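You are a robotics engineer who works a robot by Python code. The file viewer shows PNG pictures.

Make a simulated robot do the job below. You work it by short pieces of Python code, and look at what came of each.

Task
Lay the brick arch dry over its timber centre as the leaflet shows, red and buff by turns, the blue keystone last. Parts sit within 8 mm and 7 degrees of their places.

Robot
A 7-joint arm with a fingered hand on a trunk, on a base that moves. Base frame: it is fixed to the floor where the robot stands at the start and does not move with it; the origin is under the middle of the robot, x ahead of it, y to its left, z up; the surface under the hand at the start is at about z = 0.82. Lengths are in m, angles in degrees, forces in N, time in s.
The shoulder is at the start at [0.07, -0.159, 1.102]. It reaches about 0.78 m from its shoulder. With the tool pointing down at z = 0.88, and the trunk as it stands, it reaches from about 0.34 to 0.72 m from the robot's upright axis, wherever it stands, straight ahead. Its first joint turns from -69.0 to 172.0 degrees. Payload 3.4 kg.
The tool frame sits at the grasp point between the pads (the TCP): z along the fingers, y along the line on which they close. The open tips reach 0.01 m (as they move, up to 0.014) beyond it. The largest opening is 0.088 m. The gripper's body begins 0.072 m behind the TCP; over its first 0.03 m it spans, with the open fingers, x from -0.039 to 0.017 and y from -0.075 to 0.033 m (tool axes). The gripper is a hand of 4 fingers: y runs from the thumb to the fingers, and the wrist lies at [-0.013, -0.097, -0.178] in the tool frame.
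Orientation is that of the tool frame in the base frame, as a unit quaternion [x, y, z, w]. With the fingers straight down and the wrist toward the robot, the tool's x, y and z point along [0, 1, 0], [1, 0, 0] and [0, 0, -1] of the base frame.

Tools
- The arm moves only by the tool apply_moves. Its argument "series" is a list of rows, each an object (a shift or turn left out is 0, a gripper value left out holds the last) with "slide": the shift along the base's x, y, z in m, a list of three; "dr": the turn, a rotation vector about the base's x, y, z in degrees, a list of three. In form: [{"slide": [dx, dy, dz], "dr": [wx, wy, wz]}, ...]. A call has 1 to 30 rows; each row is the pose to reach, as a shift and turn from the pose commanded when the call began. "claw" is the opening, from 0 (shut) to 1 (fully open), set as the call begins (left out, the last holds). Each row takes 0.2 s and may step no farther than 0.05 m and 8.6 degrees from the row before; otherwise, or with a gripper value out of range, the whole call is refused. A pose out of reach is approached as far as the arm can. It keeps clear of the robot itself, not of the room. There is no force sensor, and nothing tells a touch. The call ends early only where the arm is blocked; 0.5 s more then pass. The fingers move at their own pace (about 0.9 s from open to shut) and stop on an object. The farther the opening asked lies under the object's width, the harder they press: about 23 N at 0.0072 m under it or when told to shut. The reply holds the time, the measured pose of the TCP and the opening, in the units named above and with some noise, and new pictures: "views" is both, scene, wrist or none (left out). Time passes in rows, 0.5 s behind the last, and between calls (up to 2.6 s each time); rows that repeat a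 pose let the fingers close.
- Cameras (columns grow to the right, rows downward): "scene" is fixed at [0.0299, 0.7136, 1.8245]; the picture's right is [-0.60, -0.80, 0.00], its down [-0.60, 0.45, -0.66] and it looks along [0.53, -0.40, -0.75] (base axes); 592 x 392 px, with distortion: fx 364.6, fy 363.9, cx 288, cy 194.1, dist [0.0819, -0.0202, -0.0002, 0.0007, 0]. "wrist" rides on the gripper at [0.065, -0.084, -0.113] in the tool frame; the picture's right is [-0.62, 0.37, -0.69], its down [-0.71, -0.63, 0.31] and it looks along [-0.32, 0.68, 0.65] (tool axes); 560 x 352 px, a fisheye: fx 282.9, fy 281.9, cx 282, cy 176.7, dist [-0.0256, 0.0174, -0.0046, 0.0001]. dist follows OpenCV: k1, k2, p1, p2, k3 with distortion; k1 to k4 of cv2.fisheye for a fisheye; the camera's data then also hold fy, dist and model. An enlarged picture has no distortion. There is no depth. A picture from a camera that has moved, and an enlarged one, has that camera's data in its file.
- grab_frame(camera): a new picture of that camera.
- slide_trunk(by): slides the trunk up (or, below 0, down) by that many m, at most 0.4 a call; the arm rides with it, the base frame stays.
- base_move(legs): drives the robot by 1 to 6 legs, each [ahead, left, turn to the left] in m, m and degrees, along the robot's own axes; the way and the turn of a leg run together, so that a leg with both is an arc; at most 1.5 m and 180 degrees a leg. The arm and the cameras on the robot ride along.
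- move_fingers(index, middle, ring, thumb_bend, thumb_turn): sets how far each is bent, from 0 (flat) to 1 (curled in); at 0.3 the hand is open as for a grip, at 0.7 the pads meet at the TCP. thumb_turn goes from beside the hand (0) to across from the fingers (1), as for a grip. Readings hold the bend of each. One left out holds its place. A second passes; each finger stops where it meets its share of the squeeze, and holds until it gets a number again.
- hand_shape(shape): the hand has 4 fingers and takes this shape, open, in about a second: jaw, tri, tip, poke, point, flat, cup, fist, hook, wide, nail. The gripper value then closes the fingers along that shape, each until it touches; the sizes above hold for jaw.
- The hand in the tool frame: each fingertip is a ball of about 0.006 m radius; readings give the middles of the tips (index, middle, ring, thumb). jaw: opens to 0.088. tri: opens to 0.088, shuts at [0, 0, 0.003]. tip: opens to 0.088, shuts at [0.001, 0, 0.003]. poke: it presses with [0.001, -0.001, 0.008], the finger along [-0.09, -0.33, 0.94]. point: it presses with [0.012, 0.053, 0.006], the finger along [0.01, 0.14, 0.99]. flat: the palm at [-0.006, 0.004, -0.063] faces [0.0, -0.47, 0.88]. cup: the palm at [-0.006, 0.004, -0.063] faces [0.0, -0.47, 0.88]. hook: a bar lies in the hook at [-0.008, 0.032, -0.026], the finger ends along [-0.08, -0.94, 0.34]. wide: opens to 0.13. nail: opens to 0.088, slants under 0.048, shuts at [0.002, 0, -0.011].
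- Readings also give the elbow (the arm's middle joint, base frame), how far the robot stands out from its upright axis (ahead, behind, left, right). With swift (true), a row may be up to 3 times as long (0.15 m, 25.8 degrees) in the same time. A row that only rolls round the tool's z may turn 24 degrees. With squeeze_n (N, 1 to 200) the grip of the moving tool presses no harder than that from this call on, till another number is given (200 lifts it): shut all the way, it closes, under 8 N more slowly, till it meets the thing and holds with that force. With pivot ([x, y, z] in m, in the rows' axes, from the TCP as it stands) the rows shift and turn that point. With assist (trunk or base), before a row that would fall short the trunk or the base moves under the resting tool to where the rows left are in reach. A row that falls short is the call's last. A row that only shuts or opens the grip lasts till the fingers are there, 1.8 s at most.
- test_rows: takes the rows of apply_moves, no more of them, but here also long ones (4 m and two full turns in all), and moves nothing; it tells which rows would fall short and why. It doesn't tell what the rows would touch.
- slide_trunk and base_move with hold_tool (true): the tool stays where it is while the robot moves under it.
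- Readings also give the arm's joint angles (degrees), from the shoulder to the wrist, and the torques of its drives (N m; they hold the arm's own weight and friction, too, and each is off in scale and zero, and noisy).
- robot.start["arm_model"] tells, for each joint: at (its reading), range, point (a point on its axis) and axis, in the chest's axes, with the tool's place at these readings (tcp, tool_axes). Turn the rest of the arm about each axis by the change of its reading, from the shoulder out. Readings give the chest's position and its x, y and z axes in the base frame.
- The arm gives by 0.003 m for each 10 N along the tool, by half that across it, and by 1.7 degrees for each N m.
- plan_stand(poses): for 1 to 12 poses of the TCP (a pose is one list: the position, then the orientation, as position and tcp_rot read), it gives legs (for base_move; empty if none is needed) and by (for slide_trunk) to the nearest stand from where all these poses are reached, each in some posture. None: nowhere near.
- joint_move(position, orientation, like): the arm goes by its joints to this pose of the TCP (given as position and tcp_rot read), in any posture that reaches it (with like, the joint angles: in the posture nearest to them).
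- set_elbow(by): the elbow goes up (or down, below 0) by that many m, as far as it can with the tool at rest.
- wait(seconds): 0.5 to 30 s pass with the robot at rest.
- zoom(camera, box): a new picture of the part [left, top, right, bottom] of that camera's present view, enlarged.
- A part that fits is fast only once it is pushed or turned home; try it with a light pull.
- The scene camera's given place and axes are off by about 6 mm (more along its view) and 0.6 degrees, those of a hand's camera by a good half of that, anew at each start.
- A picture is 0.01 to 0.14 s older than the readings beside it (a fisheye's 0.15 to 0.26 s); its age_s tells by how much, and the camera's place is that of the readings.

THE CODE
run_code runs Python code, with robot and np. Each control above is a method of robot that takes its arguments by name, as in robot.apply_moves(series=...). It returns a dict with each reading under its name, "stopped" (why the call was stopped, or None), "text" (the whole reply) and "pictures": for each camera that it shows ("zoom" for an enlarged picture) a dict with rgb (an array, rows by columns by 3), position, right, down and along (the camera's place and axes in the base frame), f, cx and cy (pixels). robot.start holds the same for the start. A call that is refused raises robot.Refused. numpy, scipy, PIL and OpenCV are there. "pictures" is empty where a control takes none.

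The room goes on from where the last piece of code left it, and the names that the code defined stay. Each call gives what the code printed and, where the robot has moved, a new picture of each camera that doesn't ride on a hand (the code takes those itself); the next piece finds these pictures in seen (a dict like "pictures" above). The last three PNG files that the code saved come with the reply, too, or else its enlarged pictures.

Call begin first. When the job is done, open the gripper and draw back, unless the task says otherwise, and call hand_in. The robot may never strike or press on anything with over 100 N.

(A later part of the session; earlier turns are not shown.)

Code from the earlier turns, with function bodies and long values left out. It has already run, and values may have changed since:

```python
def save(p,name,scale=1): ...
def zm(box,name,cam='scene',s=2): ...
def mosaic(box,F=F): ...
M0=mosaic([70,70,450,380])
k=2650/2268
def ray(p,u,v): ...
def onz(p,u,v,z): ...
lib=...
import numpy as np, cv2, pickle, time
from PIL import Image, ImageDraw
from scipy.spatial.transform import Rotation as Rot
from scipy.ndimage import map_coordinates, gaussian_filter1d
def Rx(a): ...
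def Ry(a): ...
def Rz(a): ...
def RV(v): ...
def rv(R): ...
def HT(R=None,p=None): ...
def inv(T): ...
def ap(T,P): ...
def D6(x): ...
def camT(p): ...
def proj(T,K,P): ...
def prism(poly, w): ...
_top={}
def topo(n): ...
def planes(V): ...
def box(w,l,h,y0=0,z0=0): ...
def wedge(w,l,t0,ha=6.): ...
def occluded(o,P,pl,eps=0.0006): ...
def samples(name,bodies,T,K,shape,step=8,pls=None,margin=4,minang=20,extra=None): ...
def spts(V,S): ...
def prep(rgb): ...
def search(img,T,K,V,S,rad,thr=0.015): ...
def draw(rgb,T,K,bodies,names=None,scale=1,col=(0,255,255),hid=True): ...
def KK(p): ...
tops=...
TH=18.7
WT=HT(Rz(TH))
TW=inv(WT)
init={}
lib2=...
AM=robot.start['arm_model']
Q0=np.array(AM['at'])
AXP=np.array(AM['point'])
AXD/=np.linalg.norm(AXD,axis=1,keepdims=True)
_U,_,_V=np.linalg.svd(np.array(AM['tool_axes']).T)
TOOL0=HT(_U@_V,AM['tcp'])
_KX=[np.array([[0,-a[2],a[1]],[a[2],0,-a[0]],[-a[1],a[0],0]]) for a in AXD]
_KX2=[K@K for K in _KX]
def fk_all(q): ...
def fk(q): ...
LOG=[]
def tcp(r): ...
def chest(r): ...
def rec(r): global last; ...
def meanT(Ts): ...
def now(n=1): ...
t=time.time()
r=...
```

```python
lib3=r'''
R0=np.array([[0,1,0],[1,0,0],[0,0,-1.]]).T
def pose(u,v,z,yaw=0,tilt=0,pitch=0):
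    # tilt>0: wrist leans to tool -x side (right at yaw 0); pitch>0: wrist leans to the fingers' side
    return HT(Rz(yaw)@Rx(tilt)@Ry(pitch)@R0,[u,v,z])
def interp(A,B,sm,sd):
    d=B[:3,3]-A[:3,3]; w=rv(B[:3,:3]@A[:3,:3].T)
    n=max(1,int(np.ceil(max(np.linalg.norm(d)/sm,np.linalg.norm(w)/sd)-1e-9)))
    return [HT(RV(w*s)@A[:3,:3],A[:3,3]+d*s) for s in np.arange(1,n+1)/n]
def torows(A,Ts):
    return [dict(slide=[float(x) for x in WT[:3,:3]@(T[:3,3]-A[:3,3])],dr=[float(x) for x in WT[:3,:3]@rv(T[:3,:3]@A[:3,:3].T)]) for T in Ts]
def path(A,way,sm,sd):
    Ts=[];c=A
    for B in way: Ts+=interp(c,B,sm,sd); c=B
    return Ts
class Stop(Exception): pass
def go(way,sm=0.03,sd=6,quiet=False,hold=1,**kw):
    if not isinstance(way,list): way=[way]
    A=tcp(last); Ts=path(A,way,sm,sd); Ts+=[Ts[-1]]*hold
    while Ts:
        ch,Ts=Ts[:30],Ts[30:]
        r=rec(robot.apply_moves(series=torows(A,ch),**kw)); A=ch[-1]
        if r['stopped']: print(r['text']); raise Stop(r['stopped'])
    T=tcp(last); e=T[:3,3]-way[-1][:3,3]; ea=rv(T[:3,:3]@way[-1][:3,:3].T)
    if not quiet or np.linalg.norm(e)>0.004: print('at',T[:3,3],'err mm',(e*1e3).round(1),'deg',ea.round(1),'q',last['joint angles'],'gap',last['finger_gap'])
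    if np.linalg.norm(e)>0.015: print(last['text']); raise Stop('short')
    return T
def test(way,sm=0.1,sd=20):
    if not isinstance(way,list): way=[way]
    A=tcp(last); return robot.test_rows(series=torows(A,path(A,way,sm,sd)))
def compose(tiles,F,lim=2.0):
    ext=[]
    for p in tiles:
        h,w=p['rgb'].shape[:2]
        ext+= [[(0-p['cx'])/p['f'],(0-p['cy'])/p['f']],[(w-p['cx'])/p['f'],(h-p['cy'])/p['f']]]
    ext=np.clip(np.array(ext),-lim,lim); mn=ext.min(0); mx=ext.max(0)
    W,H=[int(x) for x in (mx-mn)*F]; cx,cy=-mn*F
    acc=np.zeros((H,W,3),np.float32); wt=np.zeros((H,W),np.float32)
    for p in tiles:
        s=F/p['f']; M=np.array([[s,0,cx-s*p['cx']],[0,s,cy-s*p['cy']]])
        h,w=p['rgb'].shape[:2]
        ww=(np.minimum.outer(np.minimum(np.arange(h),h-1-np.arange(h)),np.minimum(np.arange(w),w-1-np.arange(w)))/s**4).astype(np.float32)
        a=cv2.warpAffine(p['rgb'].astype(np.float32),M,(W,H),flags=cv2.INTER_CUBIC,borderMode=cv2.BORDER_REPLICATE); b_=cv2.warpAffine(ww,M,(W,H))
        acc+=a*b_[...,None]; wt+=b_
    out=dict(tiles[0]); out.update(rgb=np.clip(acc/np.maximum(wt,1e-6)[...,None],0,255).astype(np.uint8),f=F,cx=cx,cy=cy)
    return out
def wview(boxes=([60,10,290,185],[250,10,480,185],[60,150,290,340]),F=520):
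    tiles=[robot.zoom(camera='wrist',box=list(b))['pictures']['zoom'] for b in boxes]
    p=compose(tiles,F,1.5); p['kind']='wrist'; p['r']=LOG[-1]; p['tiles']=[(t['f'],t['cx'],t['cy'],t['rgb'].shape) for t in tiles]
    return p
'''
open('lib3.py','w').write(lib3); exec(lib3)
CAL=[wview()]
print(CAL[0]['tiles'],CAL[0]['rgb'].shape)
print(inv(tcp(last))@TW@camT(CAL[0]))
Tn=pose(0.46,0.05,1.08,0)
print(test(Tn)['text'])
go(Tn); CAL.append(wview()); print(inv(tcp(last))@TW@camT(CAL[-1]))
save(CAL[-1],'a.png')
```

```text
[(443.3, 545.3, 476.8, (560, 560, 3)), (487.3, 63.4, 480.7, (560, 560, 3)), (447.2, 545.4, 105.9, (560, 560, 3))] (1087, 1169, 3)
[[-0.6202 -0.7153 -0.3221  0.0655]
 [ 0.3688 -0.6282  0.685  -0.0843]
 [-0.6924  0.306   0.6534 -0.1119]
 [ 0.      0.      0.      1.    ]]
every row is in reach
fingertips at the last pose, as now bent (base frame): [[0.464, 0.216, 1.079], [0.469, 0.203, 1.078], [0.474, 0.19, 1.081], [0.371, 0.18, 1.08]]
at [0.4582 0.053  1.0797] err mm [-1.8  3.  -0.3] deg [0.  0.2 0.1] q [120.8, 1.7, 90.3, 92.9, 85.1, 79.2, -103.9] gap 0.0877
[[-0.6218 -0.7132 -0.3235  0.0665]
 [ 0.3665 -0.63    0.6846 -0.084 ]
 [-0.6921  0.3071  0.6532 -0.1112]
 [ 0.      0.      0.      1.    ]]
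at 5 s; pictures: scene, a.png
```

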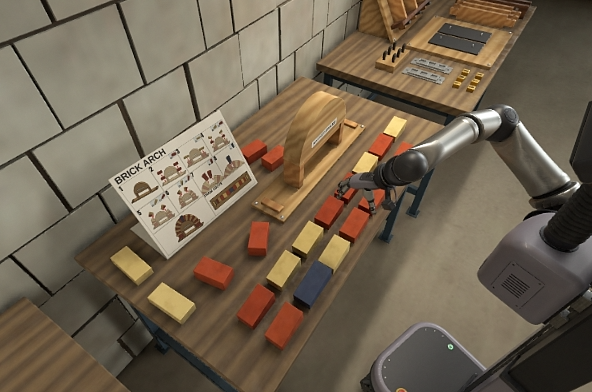

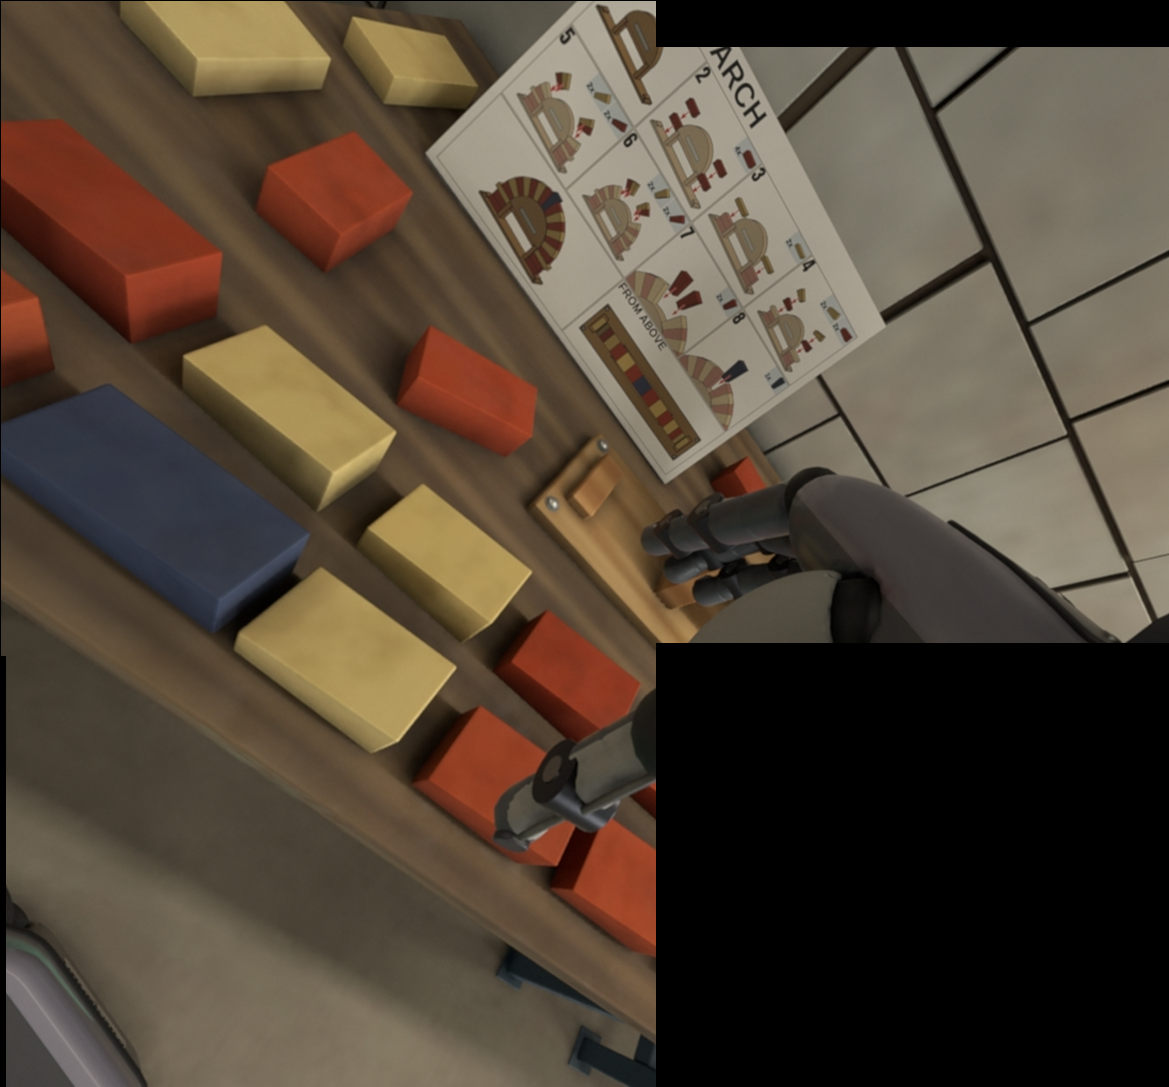

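```python
lib4=r'''
def go(way,sm=0.03,sd=6,quiet=False,hold=1,tol=0.015,**kw):
    global CMD
    if not isinstance(way,list): way=[way]
    Ts=path(CMD,way,sm,sd); Ts+=[Ts[-1]]*hold
    while Ts:
        ch,Ts=Ts[:30],Ts[30:]
        r=rec(robot.apply_moves(series=torows(CMD,ch),**kw)); CMD=ch[-1]
        if r['stopped']: CMD=tcp(r); print(r['text']); raise Stop(r['stopped'])
    T=tcp(last); e=T[:3,3]-way[-1][:3,3]; ea=rv(T[:3,:3]@way[-1][:3,:3].T)
    if not quiet or np.linalg.norm(e)>0.005: print('at',T[:3,3],'err mm',(e*1e3).round(1),'deg',ea.round(1),'q',last['joint angles'],'gap',last['finger_gap'])
    if np.linalg.norm(e)>tol: print(last['text']); CMD=tcp(last); raise Stop('short')
    return T
def test(way,sm=0.1,sd=20):
    if not isinstance(way,list): way=[way]
    return robot.test_rows(series=torows(CMD,path(CMD,way,sm,sd)))
'''
open('lib4.py','w').write(lib4); exec(lib4)
CMD=Tn.copy(); CAL[-1]['cmd']=CMD.copy()
for Tn in [pose(0.50,-0.15,1.05,-10),pose(0.52,-0.40,1.05,-10),pose(0.50,-0.45,1.12,-45),pose(0.52,-0.30,1.15,-30,-20),pose(0.5,-0.25,1.10,30,0),pose(0.48,-0.05,1.08,25,25)]:
    tx=test(Tn)['text']
    if not tx.startswith('every'): print(tx); continue
    go(Tn); p=wview(); p['cmd']=CMD.copy(); CAL.append(p)
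    X=inv(CMD)@TW@camT(p); print('   cam in cmd',X[:3,3],rv(X[:3,:3]),last['chest position'],last['robot x, y, heading'])
def sheet(ps,name,w=780,cols=3):
    ims=[cv2.resize(p if isinstance(p,np.ndarray) else p['rgb'],None,fx=w/(p if isinstance(p,np.ndarray) else p['rgb']).shape[1],fy=w/(p if isinstance(p,np.ndarray) else p['rgb']).shape[1],interpolation=cv2.INTER_AREA) for p in ps]
    h=max(i.shape[0] for i in ims); cols=min(cols,len(ims)); rows=-(-len(ims)//cols)
    o=np.zeros((rows*h,cols*w,3),np.uint8)
    for j,i in enumerate(ims): o[j//cols*h:j//cols*h+i.shape[0],j%cols*w:j%cols*w+i.shape[1]]=i[:,:w]
    Image.fromarray(o).save(name)
sheet(CAL[2:],'a.png',600)
```

```text
at [ 0.5    -0.1501  1.0474] err mm [-0.  -0.1 -2.6] deg [0.2 0.1 0.1] q [115.8, 29.6, 82.4, 100.9, 79.8, 74.3, -114.3] gap 0.0877
   cam in cmd [ 0.0667 -0.0821 -0.1101] [-44.7719  43.5367 128.4995] [0.001, -0.0006, 1.1008] [-0.0006, 0.0006, 0.1]
at [ 0.521  -0.397   1.0513] err mm [1.  3.  1.3] deg [0.2 0.3 0.1] q [111.0, 48.6, 81.8, 77.8, 88.8, 66.0, -157.8] gap 0.0877
   cam in cmd [ 0.0696 -0.0828 -0.1132] [-44.7219  43.5664 128.5907] [0.001, -0.0004, 1.1014] [-0.0006, 0.0006, 0.1]
at [ 0.5004 -0.4473  1.1194] err mm [ 0.4  2.7 -0.6] deg [ 0.3 -0.3  0.2] q [121.4, 43.9, 76.9, 70.6, 79.4, 82.1, -129.3] gap 0.0877
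   cam in cmd [ 0.0666 -0.0845 -0.1126] [-44.5233  44.017  128.48  ] [0.001, -0.0003, 1.1014] [-0.0006, 0.0006, 0.1]
at [ 0.5174 -0.3004  1.1499] err mm [-2.6 -0.4 -0.1] deg [ 0.3  0.2 -0.1] q [124.9, 23.6, 77.0, 72.4, 78.8, 94.5, -133.3] gap 0.0877
   cam in cmd [ 0.064  -0.0856 -0.1109] [-44.7992  43.3735 128.6616] [0.0007, -0.0004, 1.1024] [-0.0006, 0.0006, 0.1]
would fall short: row 4 (row 4: joint 7 at its end (1 is at the shoulder); short by 0.013 m and 11.0 degrees; another posture of the arm reaches the last pose; with assist the robot looks for a place from which the rows are in reach)
fingertips at the last pose, as now bent (base frame): [[0.581, -0.035, 1.099], [0.593, -0.044, 1.098], [0.603, -0.053, 1.101], [0.52, -0.113, 1.1]]
at [ 0.4817 -0.0494  1.0823] err mm [1.7 0.6 2.3] deg [ 0.1 -0.1  0.2] q [101.0, 28.8, 100.4, 93.1, 105.9, 61.4, -149.4] gap 0.0877
   cam in cmd [ 0.0656 -0.0837 -0.1141] [-44.7501  44.0082 128.315 ] [0.001, -0.0017, 1.1026] [-0.0006, 0.0006, 0.1]
at 17 s; pictures: scene, a.png
```

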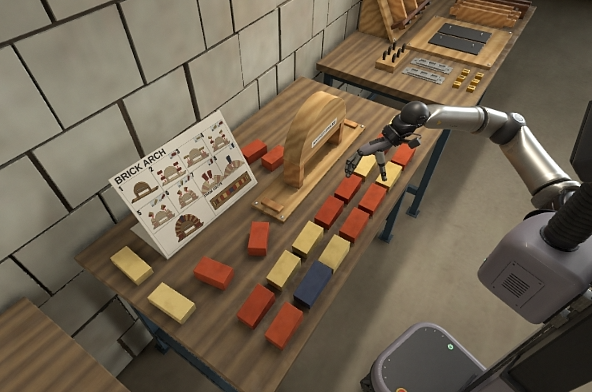

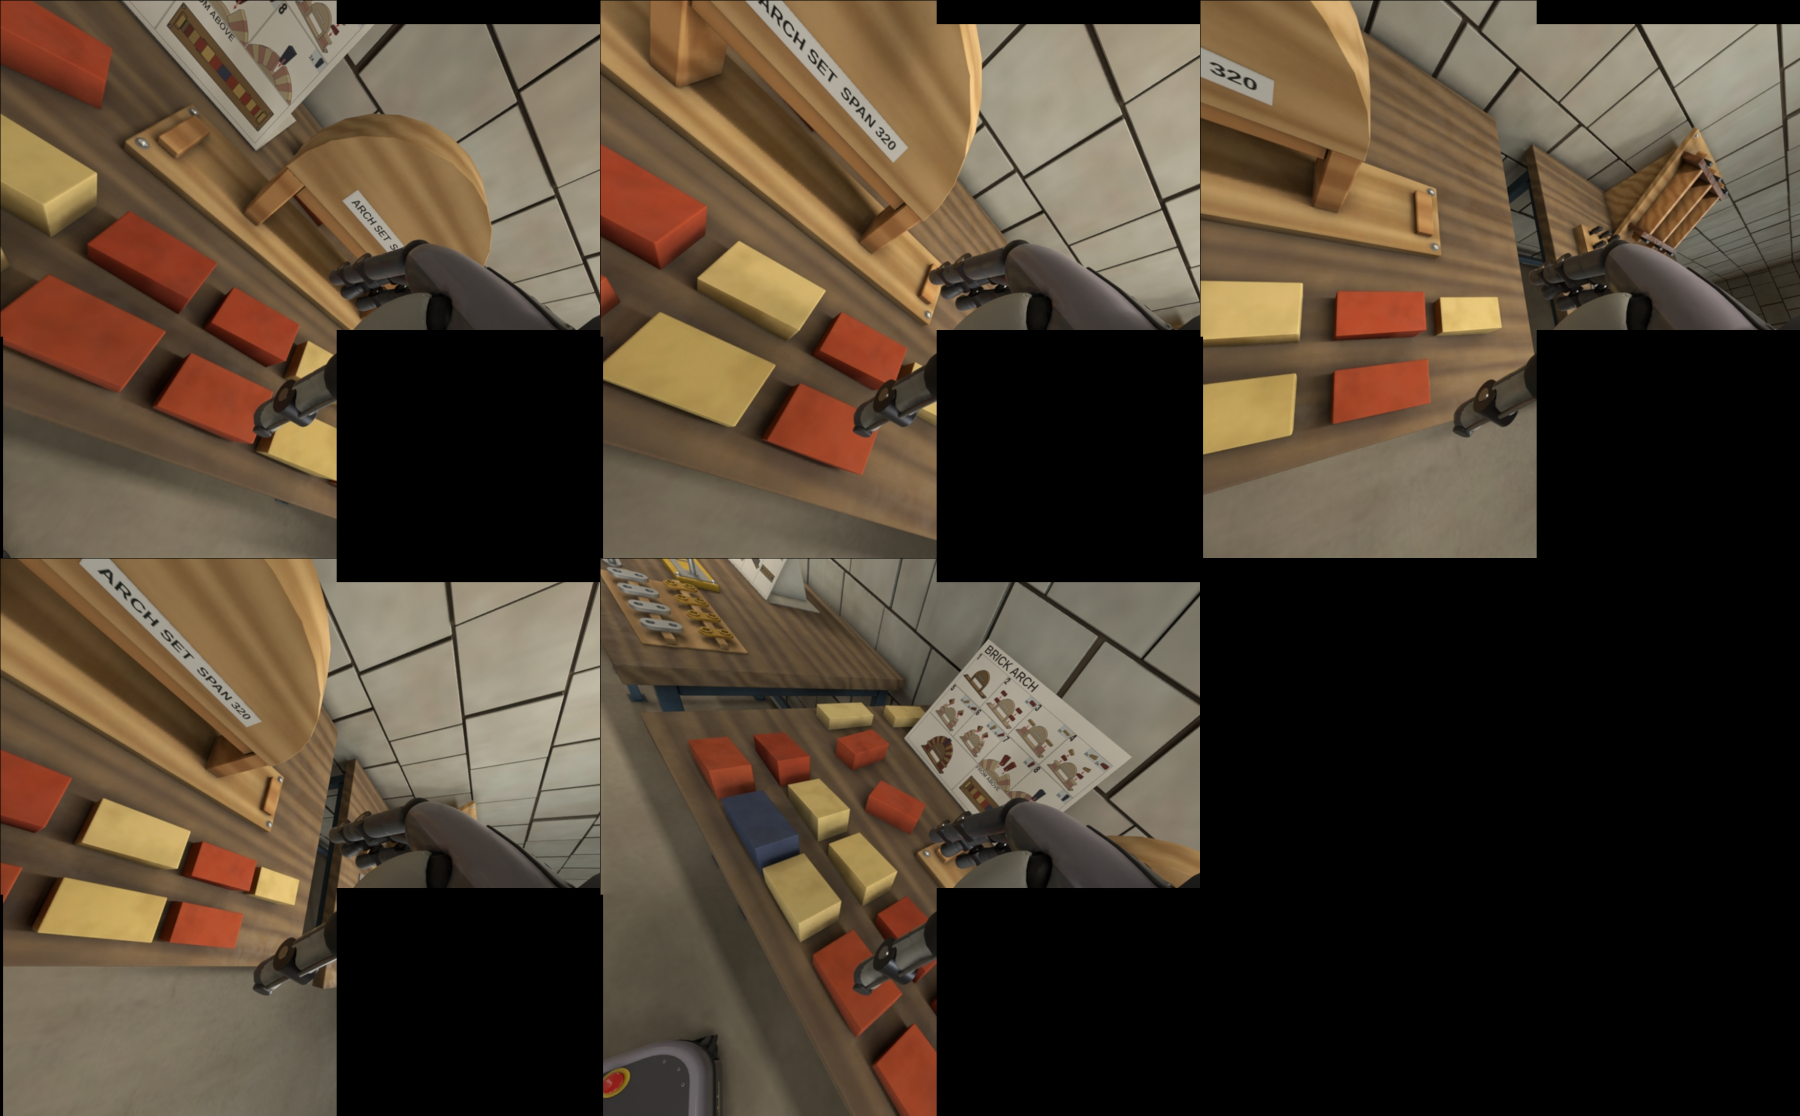

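```python
lib5=r'''
def hand_caps(tips):
    tips=np.array(tips); C=[]
    for i in range(3):
        t=tips[i]; kn=np.array([[0.010,0.022,-0.060],[-0.009,0.024,-0.062],[-0.028,0.022,-0.060]][i])
        mid=np.array([(t[0]+kn[0])/2,max(0.5*(t[1]+kn[1])+0.010,0.036),-0.028])
        C+=[(t,t,0.0065),(t+[0,0,-0.006],mid,0.008),(mid,kn,0.009)]
    t=tips[3]; mid=np.array([0.002,0.6*t[1]-0.014,-0.036]); b=np.array([0.002,-0.026,-0.075])
    C+=[(t,t,0.0065),(t+[0,0,-0.006],mid,0.009),(mid,b,0.016)]
    C+=[(np.array([x,0.016,-0.066]),np.array([x,-0.03,-0.105]),0.019) for x in (0.003,-0.021)]
    C+=[(np.array([-0.0125,-0.050,-0.116]),np.array([-0.0125,-0.075,-0.149]),0.040)]
    C+=[(np.array([-0.0126,-0.097,-0.178]),np.array([-0.0126,-0.097,-0.178]),0.046)]
    C+=[(np.array([0.068,-0.092,-0.121]),np.array([0.068,-0.092,-0.121]),0.021),(np.array([0.068,-0.092,-0.121]),np.array([0.02,-0.07,-0.14]),0.014)]
    return C
def caps_mask(T,K,shape,caps,grow=0.0):
    m=np.zeros(shape[:2],np.uint8)
    for a,b,r in caps:
        n=max(1,int(np.linalg.norm(a-b)/(0.4*r))+1)
        for s in np.linspace(0,1,n):
            c=a+(b-a)*s; d=c-T[:3,3]; L=np.linalg.norm(d); rr=r+grow
            if L<rr*1.05: continue
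            d=d/L; e1=np.cross(d,[0.3,0.5,0.81]); e1/=np.linalg.norm(e1); e2=np.cross(d,e1)
            an=np.linspace(0,2*np.pi,20,endpoint=False); sa=rr/L
            P=T[:3,3]+d*np.sqrt(1-sa*sa)+sa*(np.outer(np.cos(an),e1)+np.outer(np.sin(an),e2))
            u,z=proj(T,K,P)
            if (z>0.05).sum()<3: continue
            cv2.fillConvexPoly(m,cv2.convexHull(u[z>0.05].astype(np.int32)),1)
    return m
def arm_caps(r,q=None,C=None):
    if q is None: q=r['joint angles']; C=chest(r)
    Ts=fk_all(q); sh=ap(C@Ts[0],AXP[1]); el=ap(C@Ts[2],AXP[3]); wr=ap(C@Ts[4],AXP[5])
    return [(sh,el,0.052),(el,wr,0.044)]
def robot_caps(r,T=None):
    T=tcp(r) if T is None else T
    return [(ap(T,a),ap(T,b),c) for a,b,c in hand_caps(r['fingertips'])]+arm_caps(r)
def badmask(p,T):
    rgb=cv2.GaussianBlur(p['rgb'],(0,0),1).astype(np.float32); K=KK(p)
    caps=robot_caps(p['r']); 
    if p['kind']=='wrist': caps=caps[:14]
    g=caps_mask(T,K,rgb.shape,caps,0.008)
    mx=rgb.max(2); sat=(mx-rgb.min(2))/(mx+8)
    m=((g>0)&(sat<0.27))|(p['rgb'].max(2)==0)
    return cv2.dilate(m.astype(np.uint8),np.ones((11,11),np.uint8))
def kind(n): return 'K' if n=='N2' else ('W' if n[0] in 'NF' else n[0])
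def shape_of(n,G):
    k=kind(n)
    if k=='W': return wedge(G['w'],G['lw'],G['t0'],G['ha'])
    if k=='K': return wedge(G['w'],G['lk'],G['tk'],G['ha'])
    if k=='P': return box(G['w'],G['lp'],G['hp'])
    if k=='I': return box(G['w'],G['li'],G['hi'])
def lying(n,G,u,v,yaw,z=None):
    k=kind(n); z=G['zt'] if z is None else z
    R=Rz(yaw)@Rx(G['ha'] if k in 'WK' else 0)
    return HT(R,[u,v,z-(shape_of(n,G)@R.T)[:,2].min()])
def centreT(G): return HT(Rz(G['cyaw']),[G['cu'],G['cv'],G['zt']])
def statics(G):
    C=centreT(G); B={}
    B['board']=box(G['bw'],G['bl'],G['bh'],0,G['bh']/2)
    an=np.radians(np.arange(16)*12.)
    B['centre']=prism(np.c_[G['R']*np.cos(an),G['zs']+G['R']*np.sin(an)],G['cw'])
    for s,nm in((1,'L'),(-1,'R')):
        B['post'+nm]=box(G['pw'],G['pl'],G['zs']-G['bh'],s*(G['po']-G['pl']/2),(G['zs']+G['bh'])/2)
        B['stop'+nm]=box(G['sw'],G['sl'],G['sh'],s*(G['si']+G['sl']/2),G['bh']+G['sh']/2)
    B={k:ap(C,v) for k,v in B.items()}
    return B
'''
open('lib5.py','w').write(lib5); exec(lib5)
G=dict(zt=0.82,w=0.0545,lw=0.101,t0=0.033,ha=6.,lk=0.124,tk=0.033,lp=0.102,hp=0.042,li=0.124,hi=0.028,
 cu=0.764,cv=-0.261,cyaw=0.,bw=0.14,bl=0.625,bh=0.016,R=0.159,zs=0.128,cw=0.068,pw=0.066,pl=0.027,po=0.158,sw=0.08,sl=0.024,sh=0.012,si=0.266)
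for n,(a,b,c) in init.items(): G[n+'u'],G[n+'v'],G[n+'y']=a,b,c
for n in init:
    if n[0] in 'NF': G[n+'v']-=0.001
NAMES=list(init)
def bodies0(G):
    B=statics(G)
    for n in NAMES: B[n]=ap(lying(n,G,G[n+'u'],G[n+'v'],G[n+'y']),shape_of(n,G))
    return B
M0['kind']='scene'; M0['r']=LOG[0]
T0=TW@camT(M0)
im=draw(M0['rgb'],T0,KK(M0),bodies0(G))
m=caps_mask(T0,KK(M0),im.shape,robot_caps(LOG[0]))
cs,_=cv2.findContours(m,cv2.RETR_LIST,cv2.CHAIN_APPROX_NONE); cv2.drawContours(im,cs,-1,(0,255,0),1)
Image.fromarray(im[50:1250,950:2650]).save('a.png')
p=CAL[2]; T=TW@camT(p); im=draw(p['rgb'],T,KK(p),bodies0(G))
m=caps_mask(T,KK(p),im.shape,robot_caps(p['r'])[:14]); cs,_=cv2.findContours(m,cv2.RETR_LIST,cv2.CHAIN_APPROX_NONE); cv2.drawContours(im,cs,-1,(0,255,0),1)
cs,_=cv2.findContours(badmask(p,T),cv2.RETR_LIST,cv2.CHAIN_APPROX_NONE); cv2.drawContours(im,cs,-1,(255,0,255),1)
Image.fromarray(im).save('b.png')
```

```text
at 17 s; pictures: a.png, b.png
```

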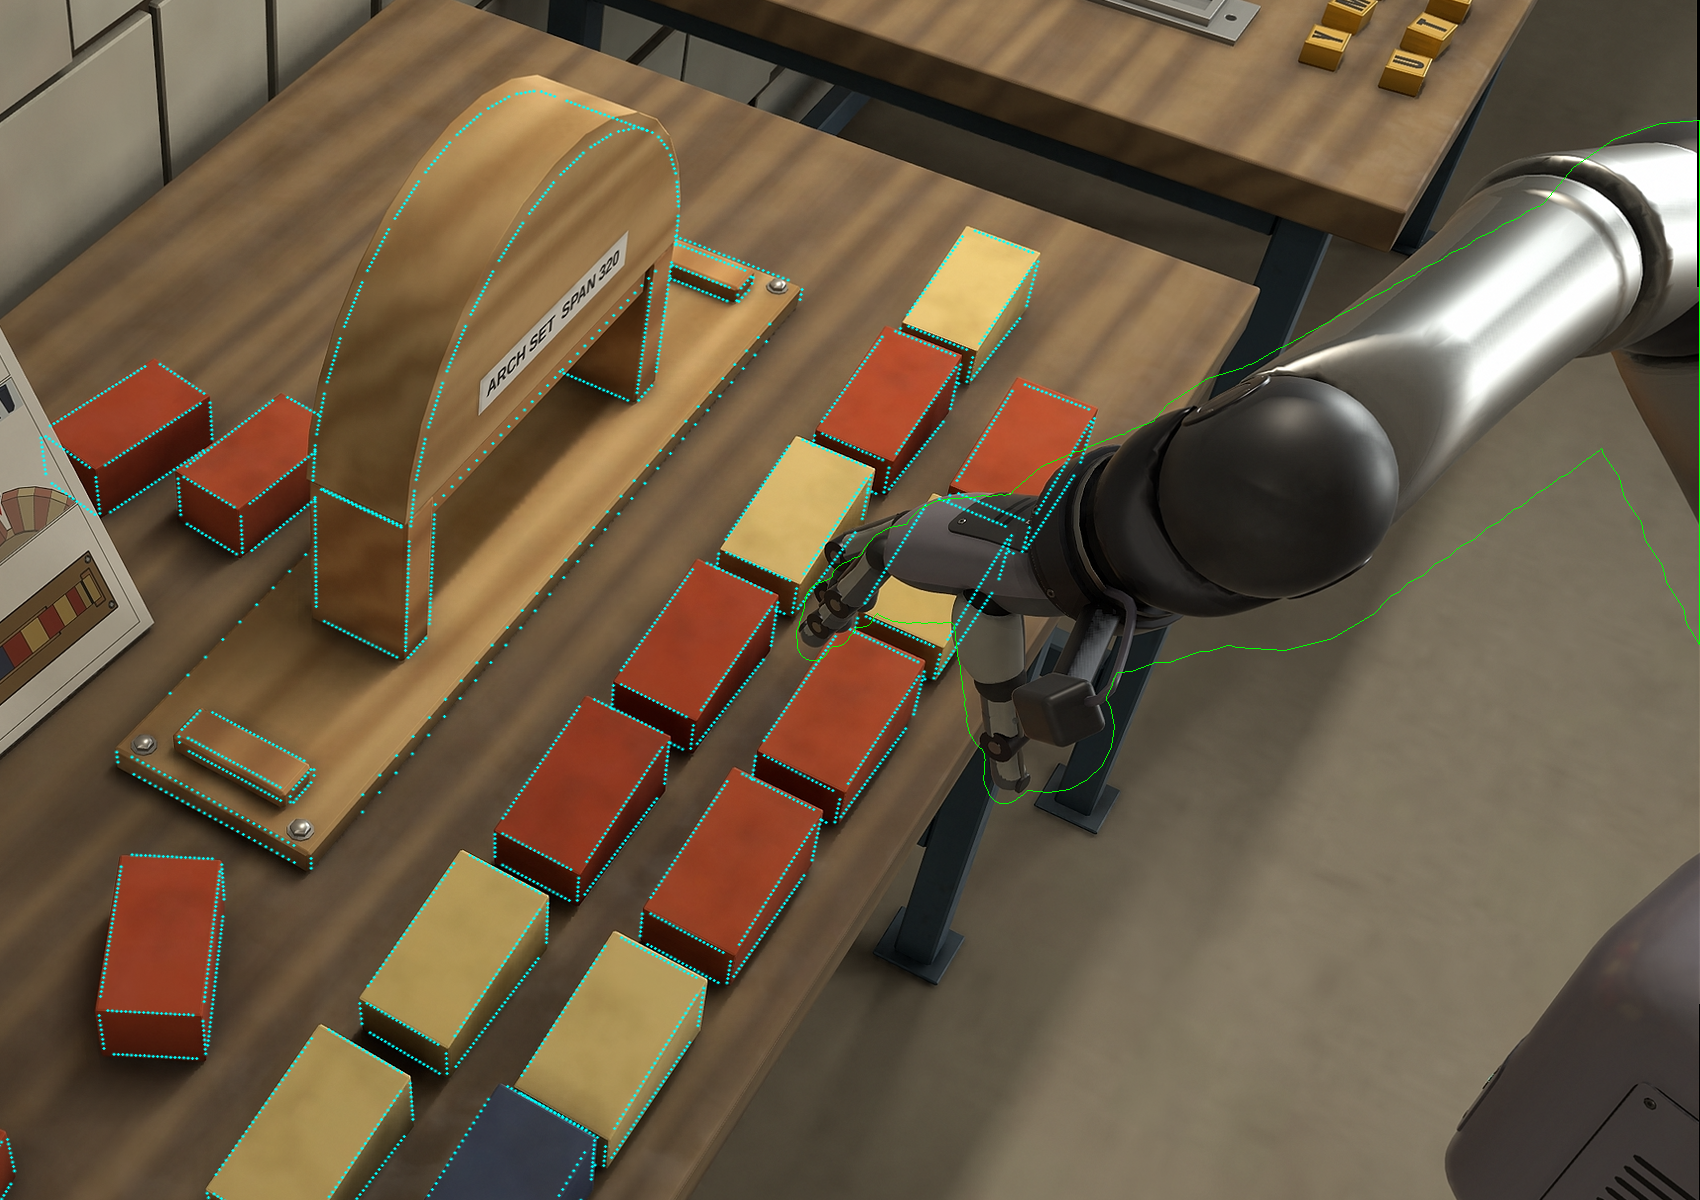

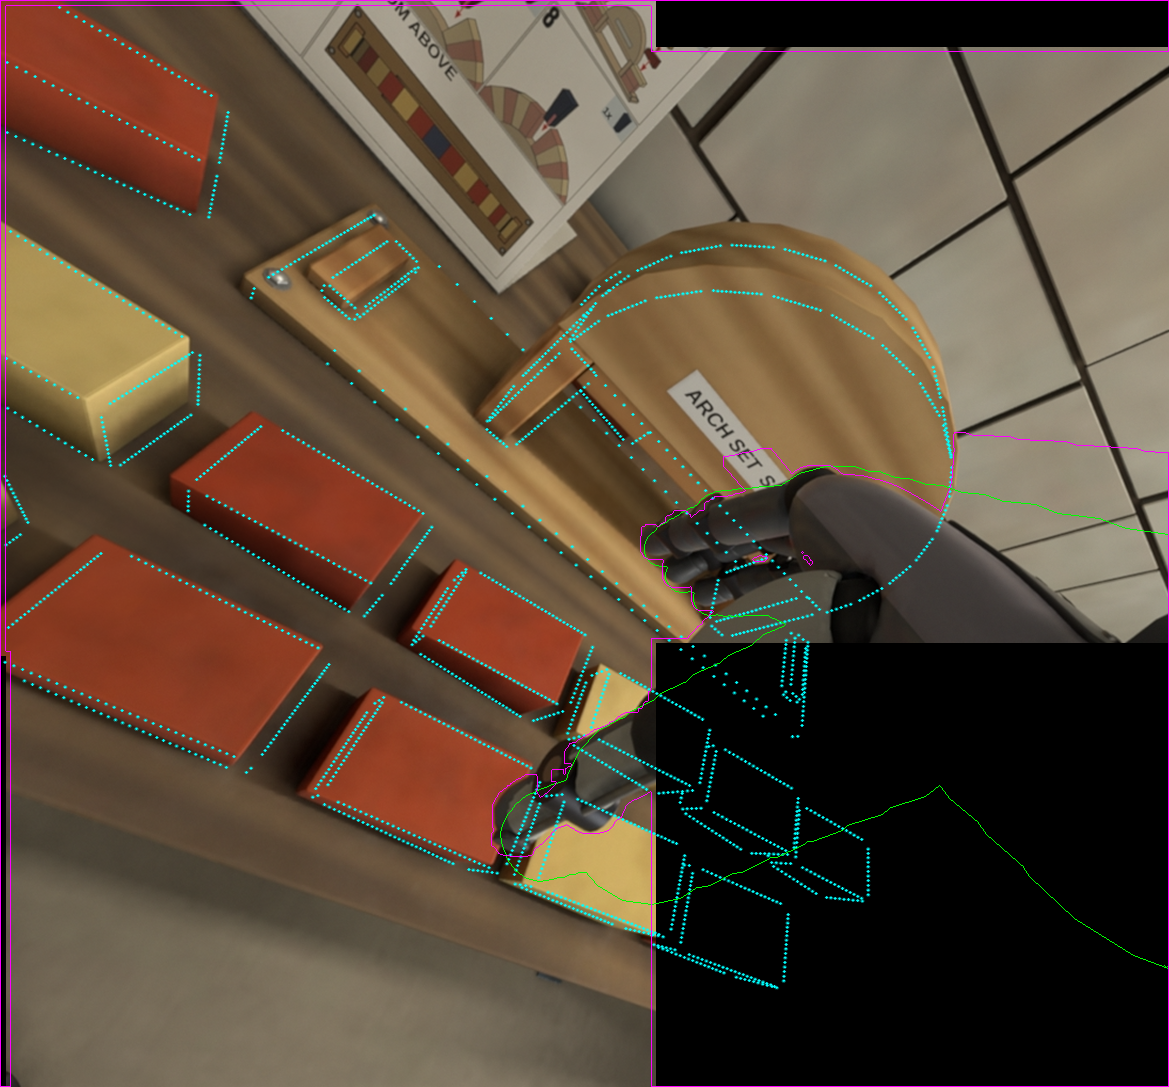

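```python
G.update(zs=0.131,R=0.160,Rv=0.165)
def statics(G):
    C=centreT(G); B={}
    B['board']=box(G['bw'],G['bl'],G['bh'],0,G['bh']/2)
    an=np.radians(np.arange(16)*12.)
    B['centre']=prism(np.c_[G['R']*np.cos(an),G['zs']+G['Rv']*np.sin(an)],G['cw'])
    for s,nm in((1,'L'),(-1,'R')):
        B['post'+nm]=box(G['pw'],G['pl'],G['zs']-G['bh'],s*(G['po']-G['pl']/2),(G['zs']+G['bh'])/2)
        B['stop'+nm]=box(G['sw'],G['sl'],G['sh'],s*(G['si']+G['sl']/2),G['bh']+G['sh']/2)
    return {k:ap(C,v) for k,v in B.items()}
views=[M0]+CAL
for p in views: p['img']=prep(p['rgb']); p['T0']=TW@camT(p); p['bad']=badmask(p,p['T0'])
X=dict(he=np.zeros(6),v=[np.zeros(6) for p in views])
def viewT(i,he,dv):
    p=views[i]
    return p['T0']@D6(dv) if p['kind']=='scene' else p['T0']@D6(he)@D6(dv)
def bundle(G,X,keys,rad,iters=3,sig=(0.001,0.15),step=10,verbose=True):
    B=bodies0(G); pls={k:planes(v) for k,v in B.items()}; obs=[]
    for i,p in enumerate(views):
        T=viewT(i,X['he'],X['v'][i]); K=KK(p); o=[]
        for n in B:
            S=samples(n,B,T,K,p['rgb'].shape,step,pls)
            if not len(S): continue
            u,_=proj(T,K,spts(B[n],S)); S=S[p['bad'][u[:,1].astype(int),u[:,0].astype(int)]==0]
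            if not len(S): continue
            ok,q,nr,st=search(p['img'],T,K,B[n],S,rad)
            if ok.any(): o.append((n,S[ok],q[ok],nr[ok]))
        obs.append(o)
    names=list(B); off=dict(zip(names,np.cumsum([0]+[len(B[n]) for n in names])))
    flat=[(np.vstack([S+[off[n],off[n],0,0] for n,S,_,_ in o]),np.vstack([x[2] for x in o]),np.vstack([x[3] for x in o])) for o in obs]
    sc=np.array([1e-3]*3+[0.1]*3)
    ks=np.array([0.3 if (k.endswith('y') and k!='cv') or k in('cyaw','ha') else 1e-3 for k in keys])
    x0=np.r_[np.array([G[k] for k in keys])/ks,X['he']/sc,np.concatenate([v/sc for v in X['v']])]
    nk=len(keys); cache={}
    def unpack(x):
        g=dict(G); g.update(zip(keys,x[:nk]*ks)); return g,x[nk:nk+6]*sc,x[nk+6:].reshape(-1,6)*sc
    def res(x):
        g,he,vs=unpack(x); key=x[:nk].tobytes()
        if key not in cache:
            if len(cache)>3: cache.clear()
            b=bodies0(g); cache[key]=np.vstack([b[n] for n in names])
        V=cache[key]; out=[]
        for i,(S,q,nr) in enumerate(flat):
            u,_=proj(viewT(i,he,vs[i]),KK(views[i]),spts(V,S)); out.append(((u-q)*nr).sum(1))
        pri=[he/np.array([0.004]*3+[0.4]*3)]+[vs[i]/np.array(([0.008]*3+[0.6]*3) if views[i]['kind']=='scene' else ([sig[0]]*3+[sig[1]]*3)) for i in range(len(views))]
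        return np.concatenate(out),np.concatenate(pri)*4
    x=x0.copy()
    for it in range(iters):
        r,pr=res(x); J=np.empty((len(r)+len(pr),len(x)))
        if it==0:
            for j in range(len(x)):
                xx=x.copy(); xx[j]+=0.05; a,b=res(xx); J[:,j]=np.r_[a-r,b-pr]/0.05
            J0=J
        J=J0; rr=np.r_[r,pr]; dx=np.zeros(len(x))
        for irls in range(6):
            e=(rr+J@dx)[:len(r)]; c=max(0.8,rad/5); w=np.r_[1/(1+(e/c)**2),np.ones(len(pr))]
            A=(J*w[:,None]).T; dx=-np.linalg.solve(A@J+0.02*np.eye(len(x)),A@rr)
        x+=dx
    g,he,vs=unpack(x); r,pr=res(x)
    if verbose: print('rad',rad,'n',len(r),'med',np.median(abs(r)).round(3),'in1.5',(abs(r)<1.5).mean().round(3),'prior',(pr**2).sum()/16)
    return g,dict(he=he,v=list(vs))
t=time.time()
for rad in (24,16): G,X=bundle(G,X,['zt','cu','cv'] ,rad,2,step=16)
allk=[k for k in G if k!='ha']
for rad in (12,8,5,3): G,X=bundle(G,X,allk,rad,2)
print(time.time()-t)
print({k:round(float(v),4) for k,v in G.items()}); print(X['he']); print(np.array(X['v']))
```

```text
rad 24 n 4435 med 1.771 in1.5 0.444 prior 55.03742286040833
rad 16 n 4434 med 1.426 in1.5 0.518 prior 51.74999151272923
rad 12 n 7074 med 0.401 in1.5 0.843 prior 38.10006997193282
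rad 8 n 7174 med 0.339 in1.5 0.9 prior 37.75599101846548
rad 5 n 7175 med 0.32 in1.5 0.93 prior 33.60093072040999
rad 3 n 7117 med 0.315 in1.5 0.946 prior 30.431320813146474
6.61709189414978
{'zt': 0.8202, 'w': 0.0561, 'lw': 0.1022, 't0': 0.033, 'ha': 6.0, 'lk': 0.1216, 'tk': 0.0329, 'lp': 0.1023, 'hp': 0.0427, 'li': 0.125, 'hi': 0.0288, 'cu': 0.7601, 'cv': -0.2542, 'cyaw': -0.348, 'bw': 0.1417, 'bl': 0.6235, 'bh': 0.0156, 'R': 0.1616, 'zs': 0.1369, 'cw': 0.0686, 'pw': 0.0681, 'pl': 0.0259, 'po': 0.1576, 'sw': 0.0804, 'sl': 0.0283, 'sh': 0.0135, 'si': 0.2651, 'N1u': 0.4869, 'N1v': 0.3508, 'N1y': 179.6497, 'N2u': 0.486, 'N2v': 0.2052, 'N2y': 179.7486, 'N3u': 0.4854, 'N3v': 0.0794, 'N3y': 179.7609, 'N4u': 0.4848, 'N4v': -0.0563, 'N4y': 179.7425, 'N5u': 0.4841, 'N5v': -0.1915, 'N5y': 179.6264, 'N6u': 0.4831, 'N6v': -0.3272, 'N6y': 179.6452, 'N7u': 0.4819, 'N7v': -0.4623, 'N7y': 179.5374, 'F1u': 0.5824, 'F1v': 0.3503, 'F1y': 179.6113, 'F2u': 0.5814, 'F2v': 0.2146, 'F2y': 179.659, 'F3u': 0.5807, 'F3v': 0.079, 'F3y': 179.7435, 'F4u': 0.5801, 'F4v': -0.0568, 'F4y': 179.7843, 'F5u': 0.5795, 'F5v': -0.1921, 'F5y': 179.7479, 'F6u': 0.5785, 'F6v': -0.328, 'F6y': 179.6226, 'F7u': 0.5776, 'F7v': -0.4635, 'F7y': 179.6244, 'F8u': 0.5765, 'F8v': -0.5989, 'F8y': 179.6889, 'P1u': 0.7164, 'P1v': 0.1614, 'P1y': 30.4224, 'P2u': 0.7524, 'P2v': 0.3366, 'P2y': -80.1246, 'P3u': 0.8939, 'P3v': -0.1812, 'P3y': -7.0478, 'P4u': 0.9891, 'P4v': -0.1608, 'P4y': -10.2352, 'I1u': 0.9819, 'I1v': 0.4506, 'I1y': -95.0904, 'I2u': 0.7912, 'I2v': 0.4701, 'I2y': -88.5159, 'Rv': 0.1601}
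[ 0.0025  0.0027 -0.0034 -0.0703  0.1045 -0.1246]
[[-0.0021  0.0048 -0.0015  0.0199  0.1057  0.2533]
 [-0.     -0.0005 -0.0006  0.1118 -0.1035  0.0331]
 [ 0.0013 -0.0004 -0.0009 -0.1351  0.0929  0.2532]
 [-0.0001  0.0005 -0.0005  0.0064 -0.0412 -0.0173]
 [-0.001  -0.0001 -0.     -0.0011 -0.099   0.0031]
 [-0.0005  0.0006  0.      0.1971 -0.1069 -0.3929]
 [ 0.0003 -0.0006  0.0013  0.0639  0.1262  0.0212]
 [ 0.0002  0.0006  0.0005 -0.2529  0.1463  0.0821]]
at 17 s; pictures: none, as the robot has not moved
```

```python
TS=viewT(0,X['he'],X['v'][0])
im=draw(M0['rgb'],TS,KK(M0),bodies0(G))
Image.fromarray(im[80:950,1000:1800]).resize((1600,1740),Image.LANCZOS).save('a.png')
sheet([draw(views[i]['rgb'],viewT(i,X['he'],X['v'][i]),KK(views[i]),bodies0(G)) for i in (3,4,5,7)],'b.png',1000,2)
for i in range(1,len(views)):
    p=views[i]; T=viewT(i,X['he'],X['v'][i])
    for nm,A in (('cmd',p.get('cmd')),('read',tcp(p['r'])),('fk',chest(p['r'])@fk(p['r']['joint angles']))):
        if A is not None: Y=inv(A)@T; print(i,nm,(Y[:3,3]*1e3).round(1),rv(Y[:3,:3]).round(2),end=' | ')
    print()
def sray(T,K,u,v):
    d=T[:3,:3]@np.array([(u-K[1])/K[0],(v-K[2])/K[0],1]); return T[:3,3],d/np.linalg.norm(d)
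def tri(*rays):
    A=sum(np.eye(3)-np.outer(d,d) for o,d in rays); b=sum((np.eye(3)-np.outer(d,d))@o for o,d in rays); return np.linalg.solve(A,b)
def hit(ry,ax,val): o,d=ry; return o+d*(val-o[ax])/d[ax]
sr=lambda u,v: sray(TS,KK(M0),u*k,v*k)
for n,q in dict(t1=(30,952),t2=(1168,31),t3=(1890,290),t4=(1030,1630),lf1=(490,965),lf2=(944,577),lf3=(301,810)).items(): print(n,hit(sr(*q),2,G['zt']))
w1=lambda u,v: sray(viewT(2,X['he'],X['v'][2]),KK(views[2]),u,v)
print('leaf top right',tri(sr(749,203),w1(886,325)),'bottom',tri(sr(944,577),w1(666,482)))
print('legs',hit(sr(1600,860),2,0),hit(sr(470,1410),2,0))
for z in (0.2,0.25,0.3): print('base',z,hit(sr(1790,1280),2,z),hit(sr(1545,1490),2,z),hit(sr(1660,1350),2,z))
```

```text
1 read [  63.7  -87.6 -115.5] [-44.88  43.84 128.27] | 1 fk [  63.5  -86.5 -114.8] [-44.97  43.76 128.37] | 
2 cmd [  66.7  -88.6 -115.9] [-45.08  43.68 128.68] | 2 read [  63.9  -87.  -116. ] [-45.24  43.83 128.72] | 2 fk [  63.8  -86.7 -114.3] [-45.2   43.66 128.64] | 
3 cmd [  64.2  -85.8 -113.3] [-44.91  43.42 128.39] | 3 read [  64.8  -86.  -115.5] [-45.2   43.5  128.32] | 3 fk [  62.7  -86.3 -114.5] [-45.02  43.64 128.32] | 
4 cmd [  67.9  -86.3 -115.7] [-44.79  43.43 128.52] | 4 read [  65.3  -87.3 -113.7] [-45.17  43.69 128.4 ] | 4 fk [  63.2  -87.8 -113.5] [-45.19  43.7  128.41] | 
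5 cmd [  64.1  -88.2 -115.1] [-44.57  43.87 127.95] | 5 read [  63.   -86.4 -115.3] [-45.1   43.65 127.86] | 5 fk [  62.5  -85.5 -112.9] [-45.04  43.45 128.02] | 
6 cmd [  61.5  -87.3 -113.5] [-45.1   43.42 128.52] | 6 read [  63.3  -85.9 -113.5] [-45.42  43.74 128.35] | 6 fk [  62.1  -85.2 -113.9] [-45.3   43.65 128.55] | 
7 cmd [  62.5  -86.8 -116.8] [-45.21  43.76 128.4 ] | 7 read [  62.2  -88.2 -114.7] [-45.36  43.63 128.58] | 7 fk [  62.4  -86.5 -114.6] [-45.35  43.5  128.56] | 
t1 [1.1615 0.526  0.8202]
t2 [ 1.1533 -0.7752  0.8202]
t3 [ 0.4162 -0.7693  0.8202]
t4 [0.4221 0.4903 0.8202]
lf1 [0.9166 0.3724 0.8202]
lf2 [ 0.8834 -0.0482  0.8202]
lf3 [1.1081 0.3584 0.8202]
leaf top right [ 1.0298 -0.0566  1.0869] bottom [ 0.879  -0.0437  0.8287]
legs [ 0.4793 -0.7026  0.    ] [1.1105 0.4852 0.    ]
base 0.2 [ 0.1294 -0.2283  0.2   ] [0.2336 0.0556 0.2   ] [ 0.2005 -0.1056  0.2   ]
base 0.25 [ 0.1333 -0.2005  0.25  ] [0.2343 0.0746 0.25  ] [ 0.2022 -0.0817  0.25  ]
base 0.3 [ 0.1372 -0.1728  0.3   ] [0.235  0.0935 0.3   ] [ 0.204  -0.0577  0.3   ]
at 17 s; pictures: a.png, b.png
```

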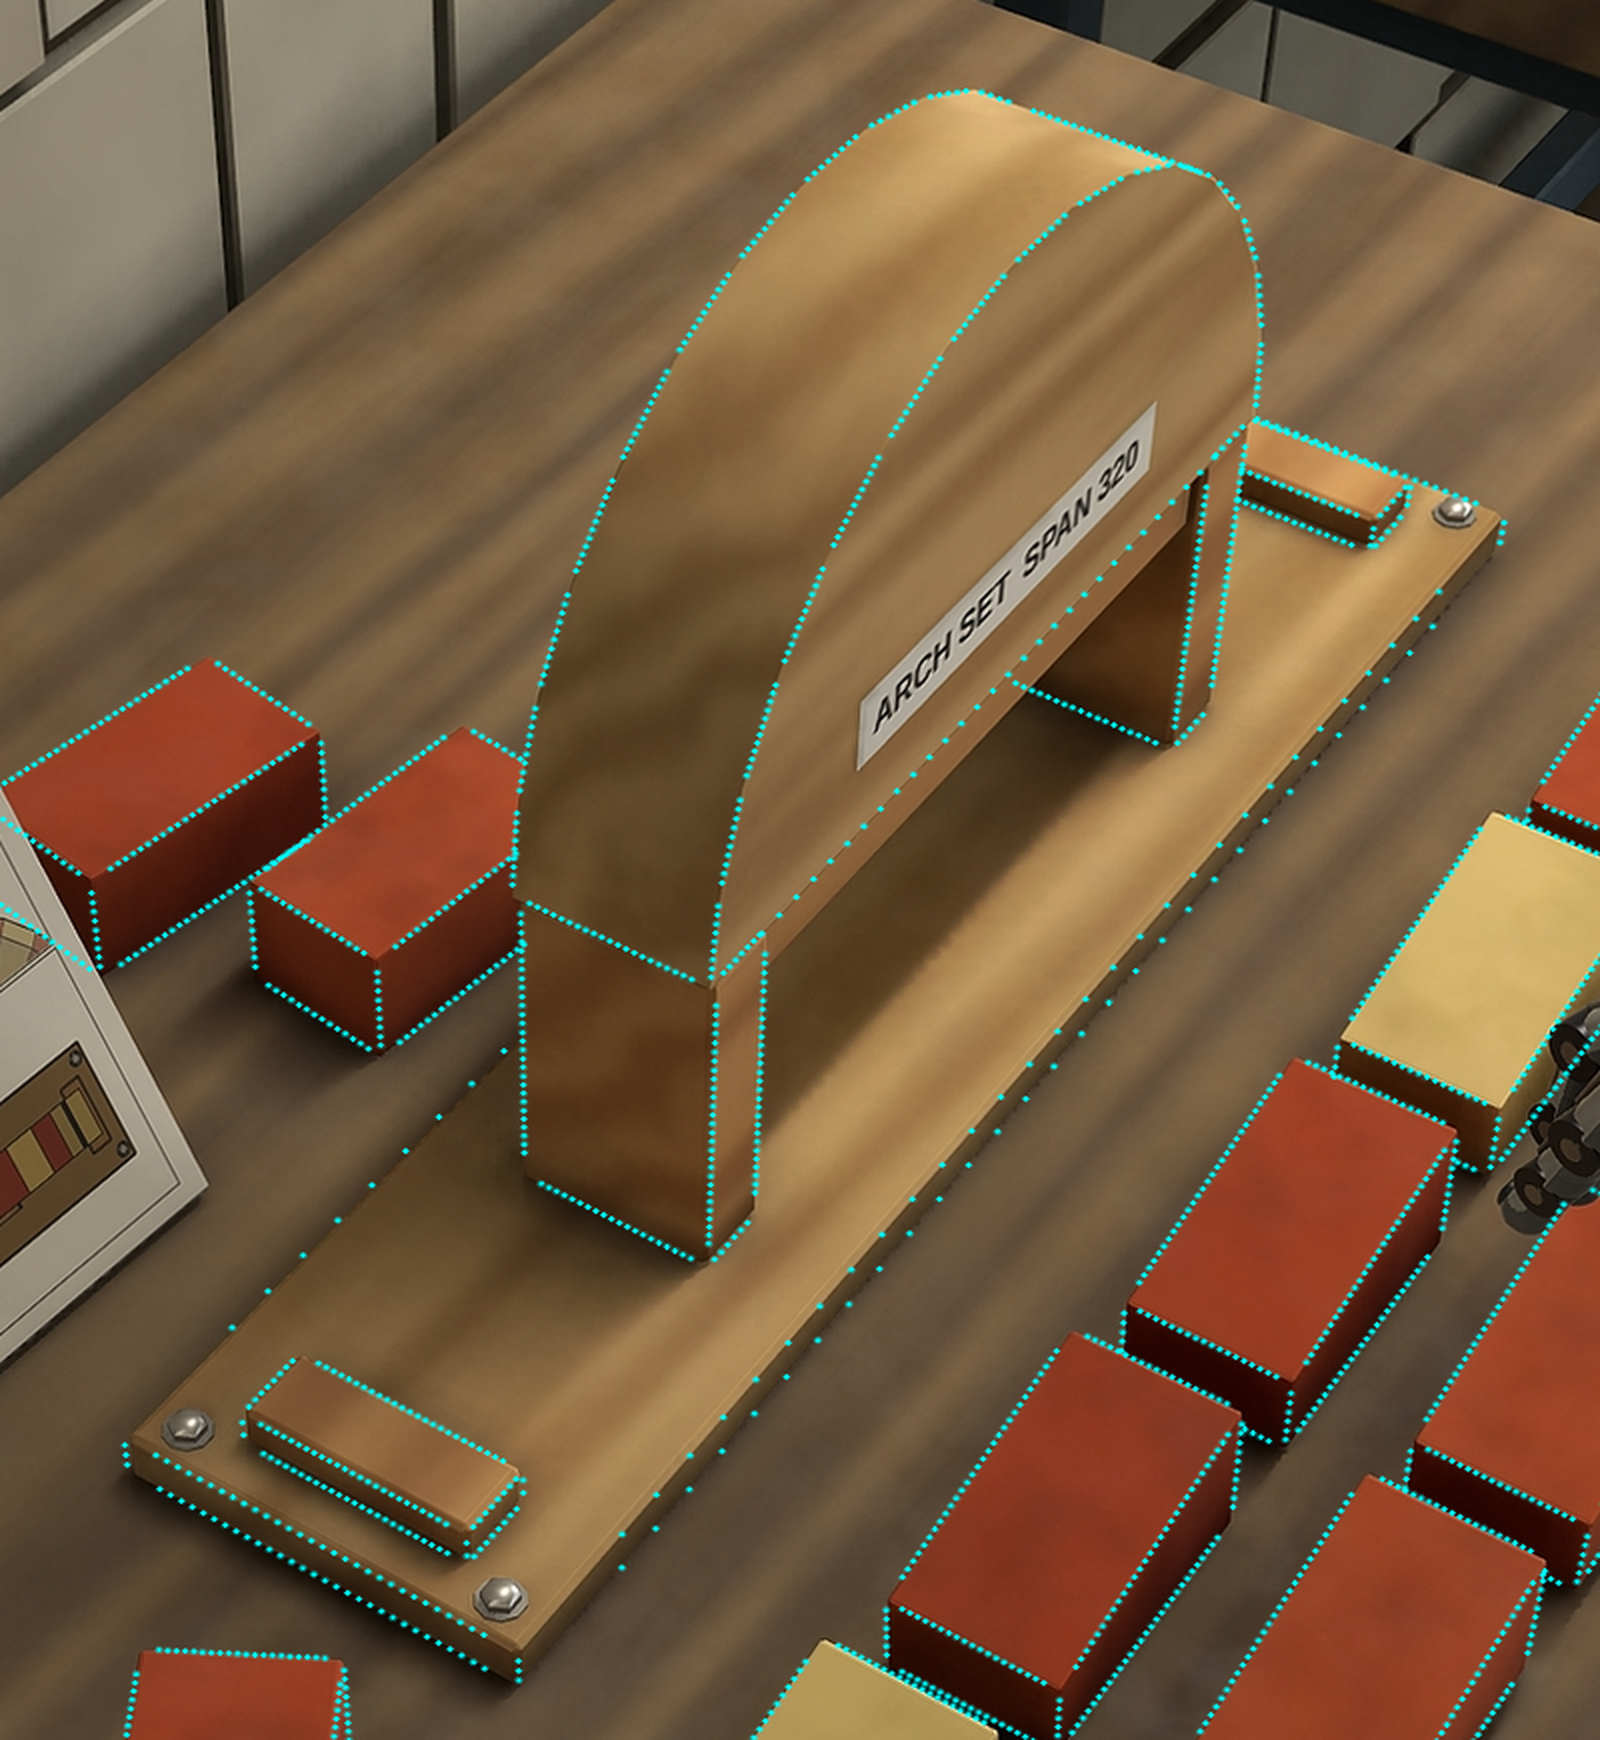

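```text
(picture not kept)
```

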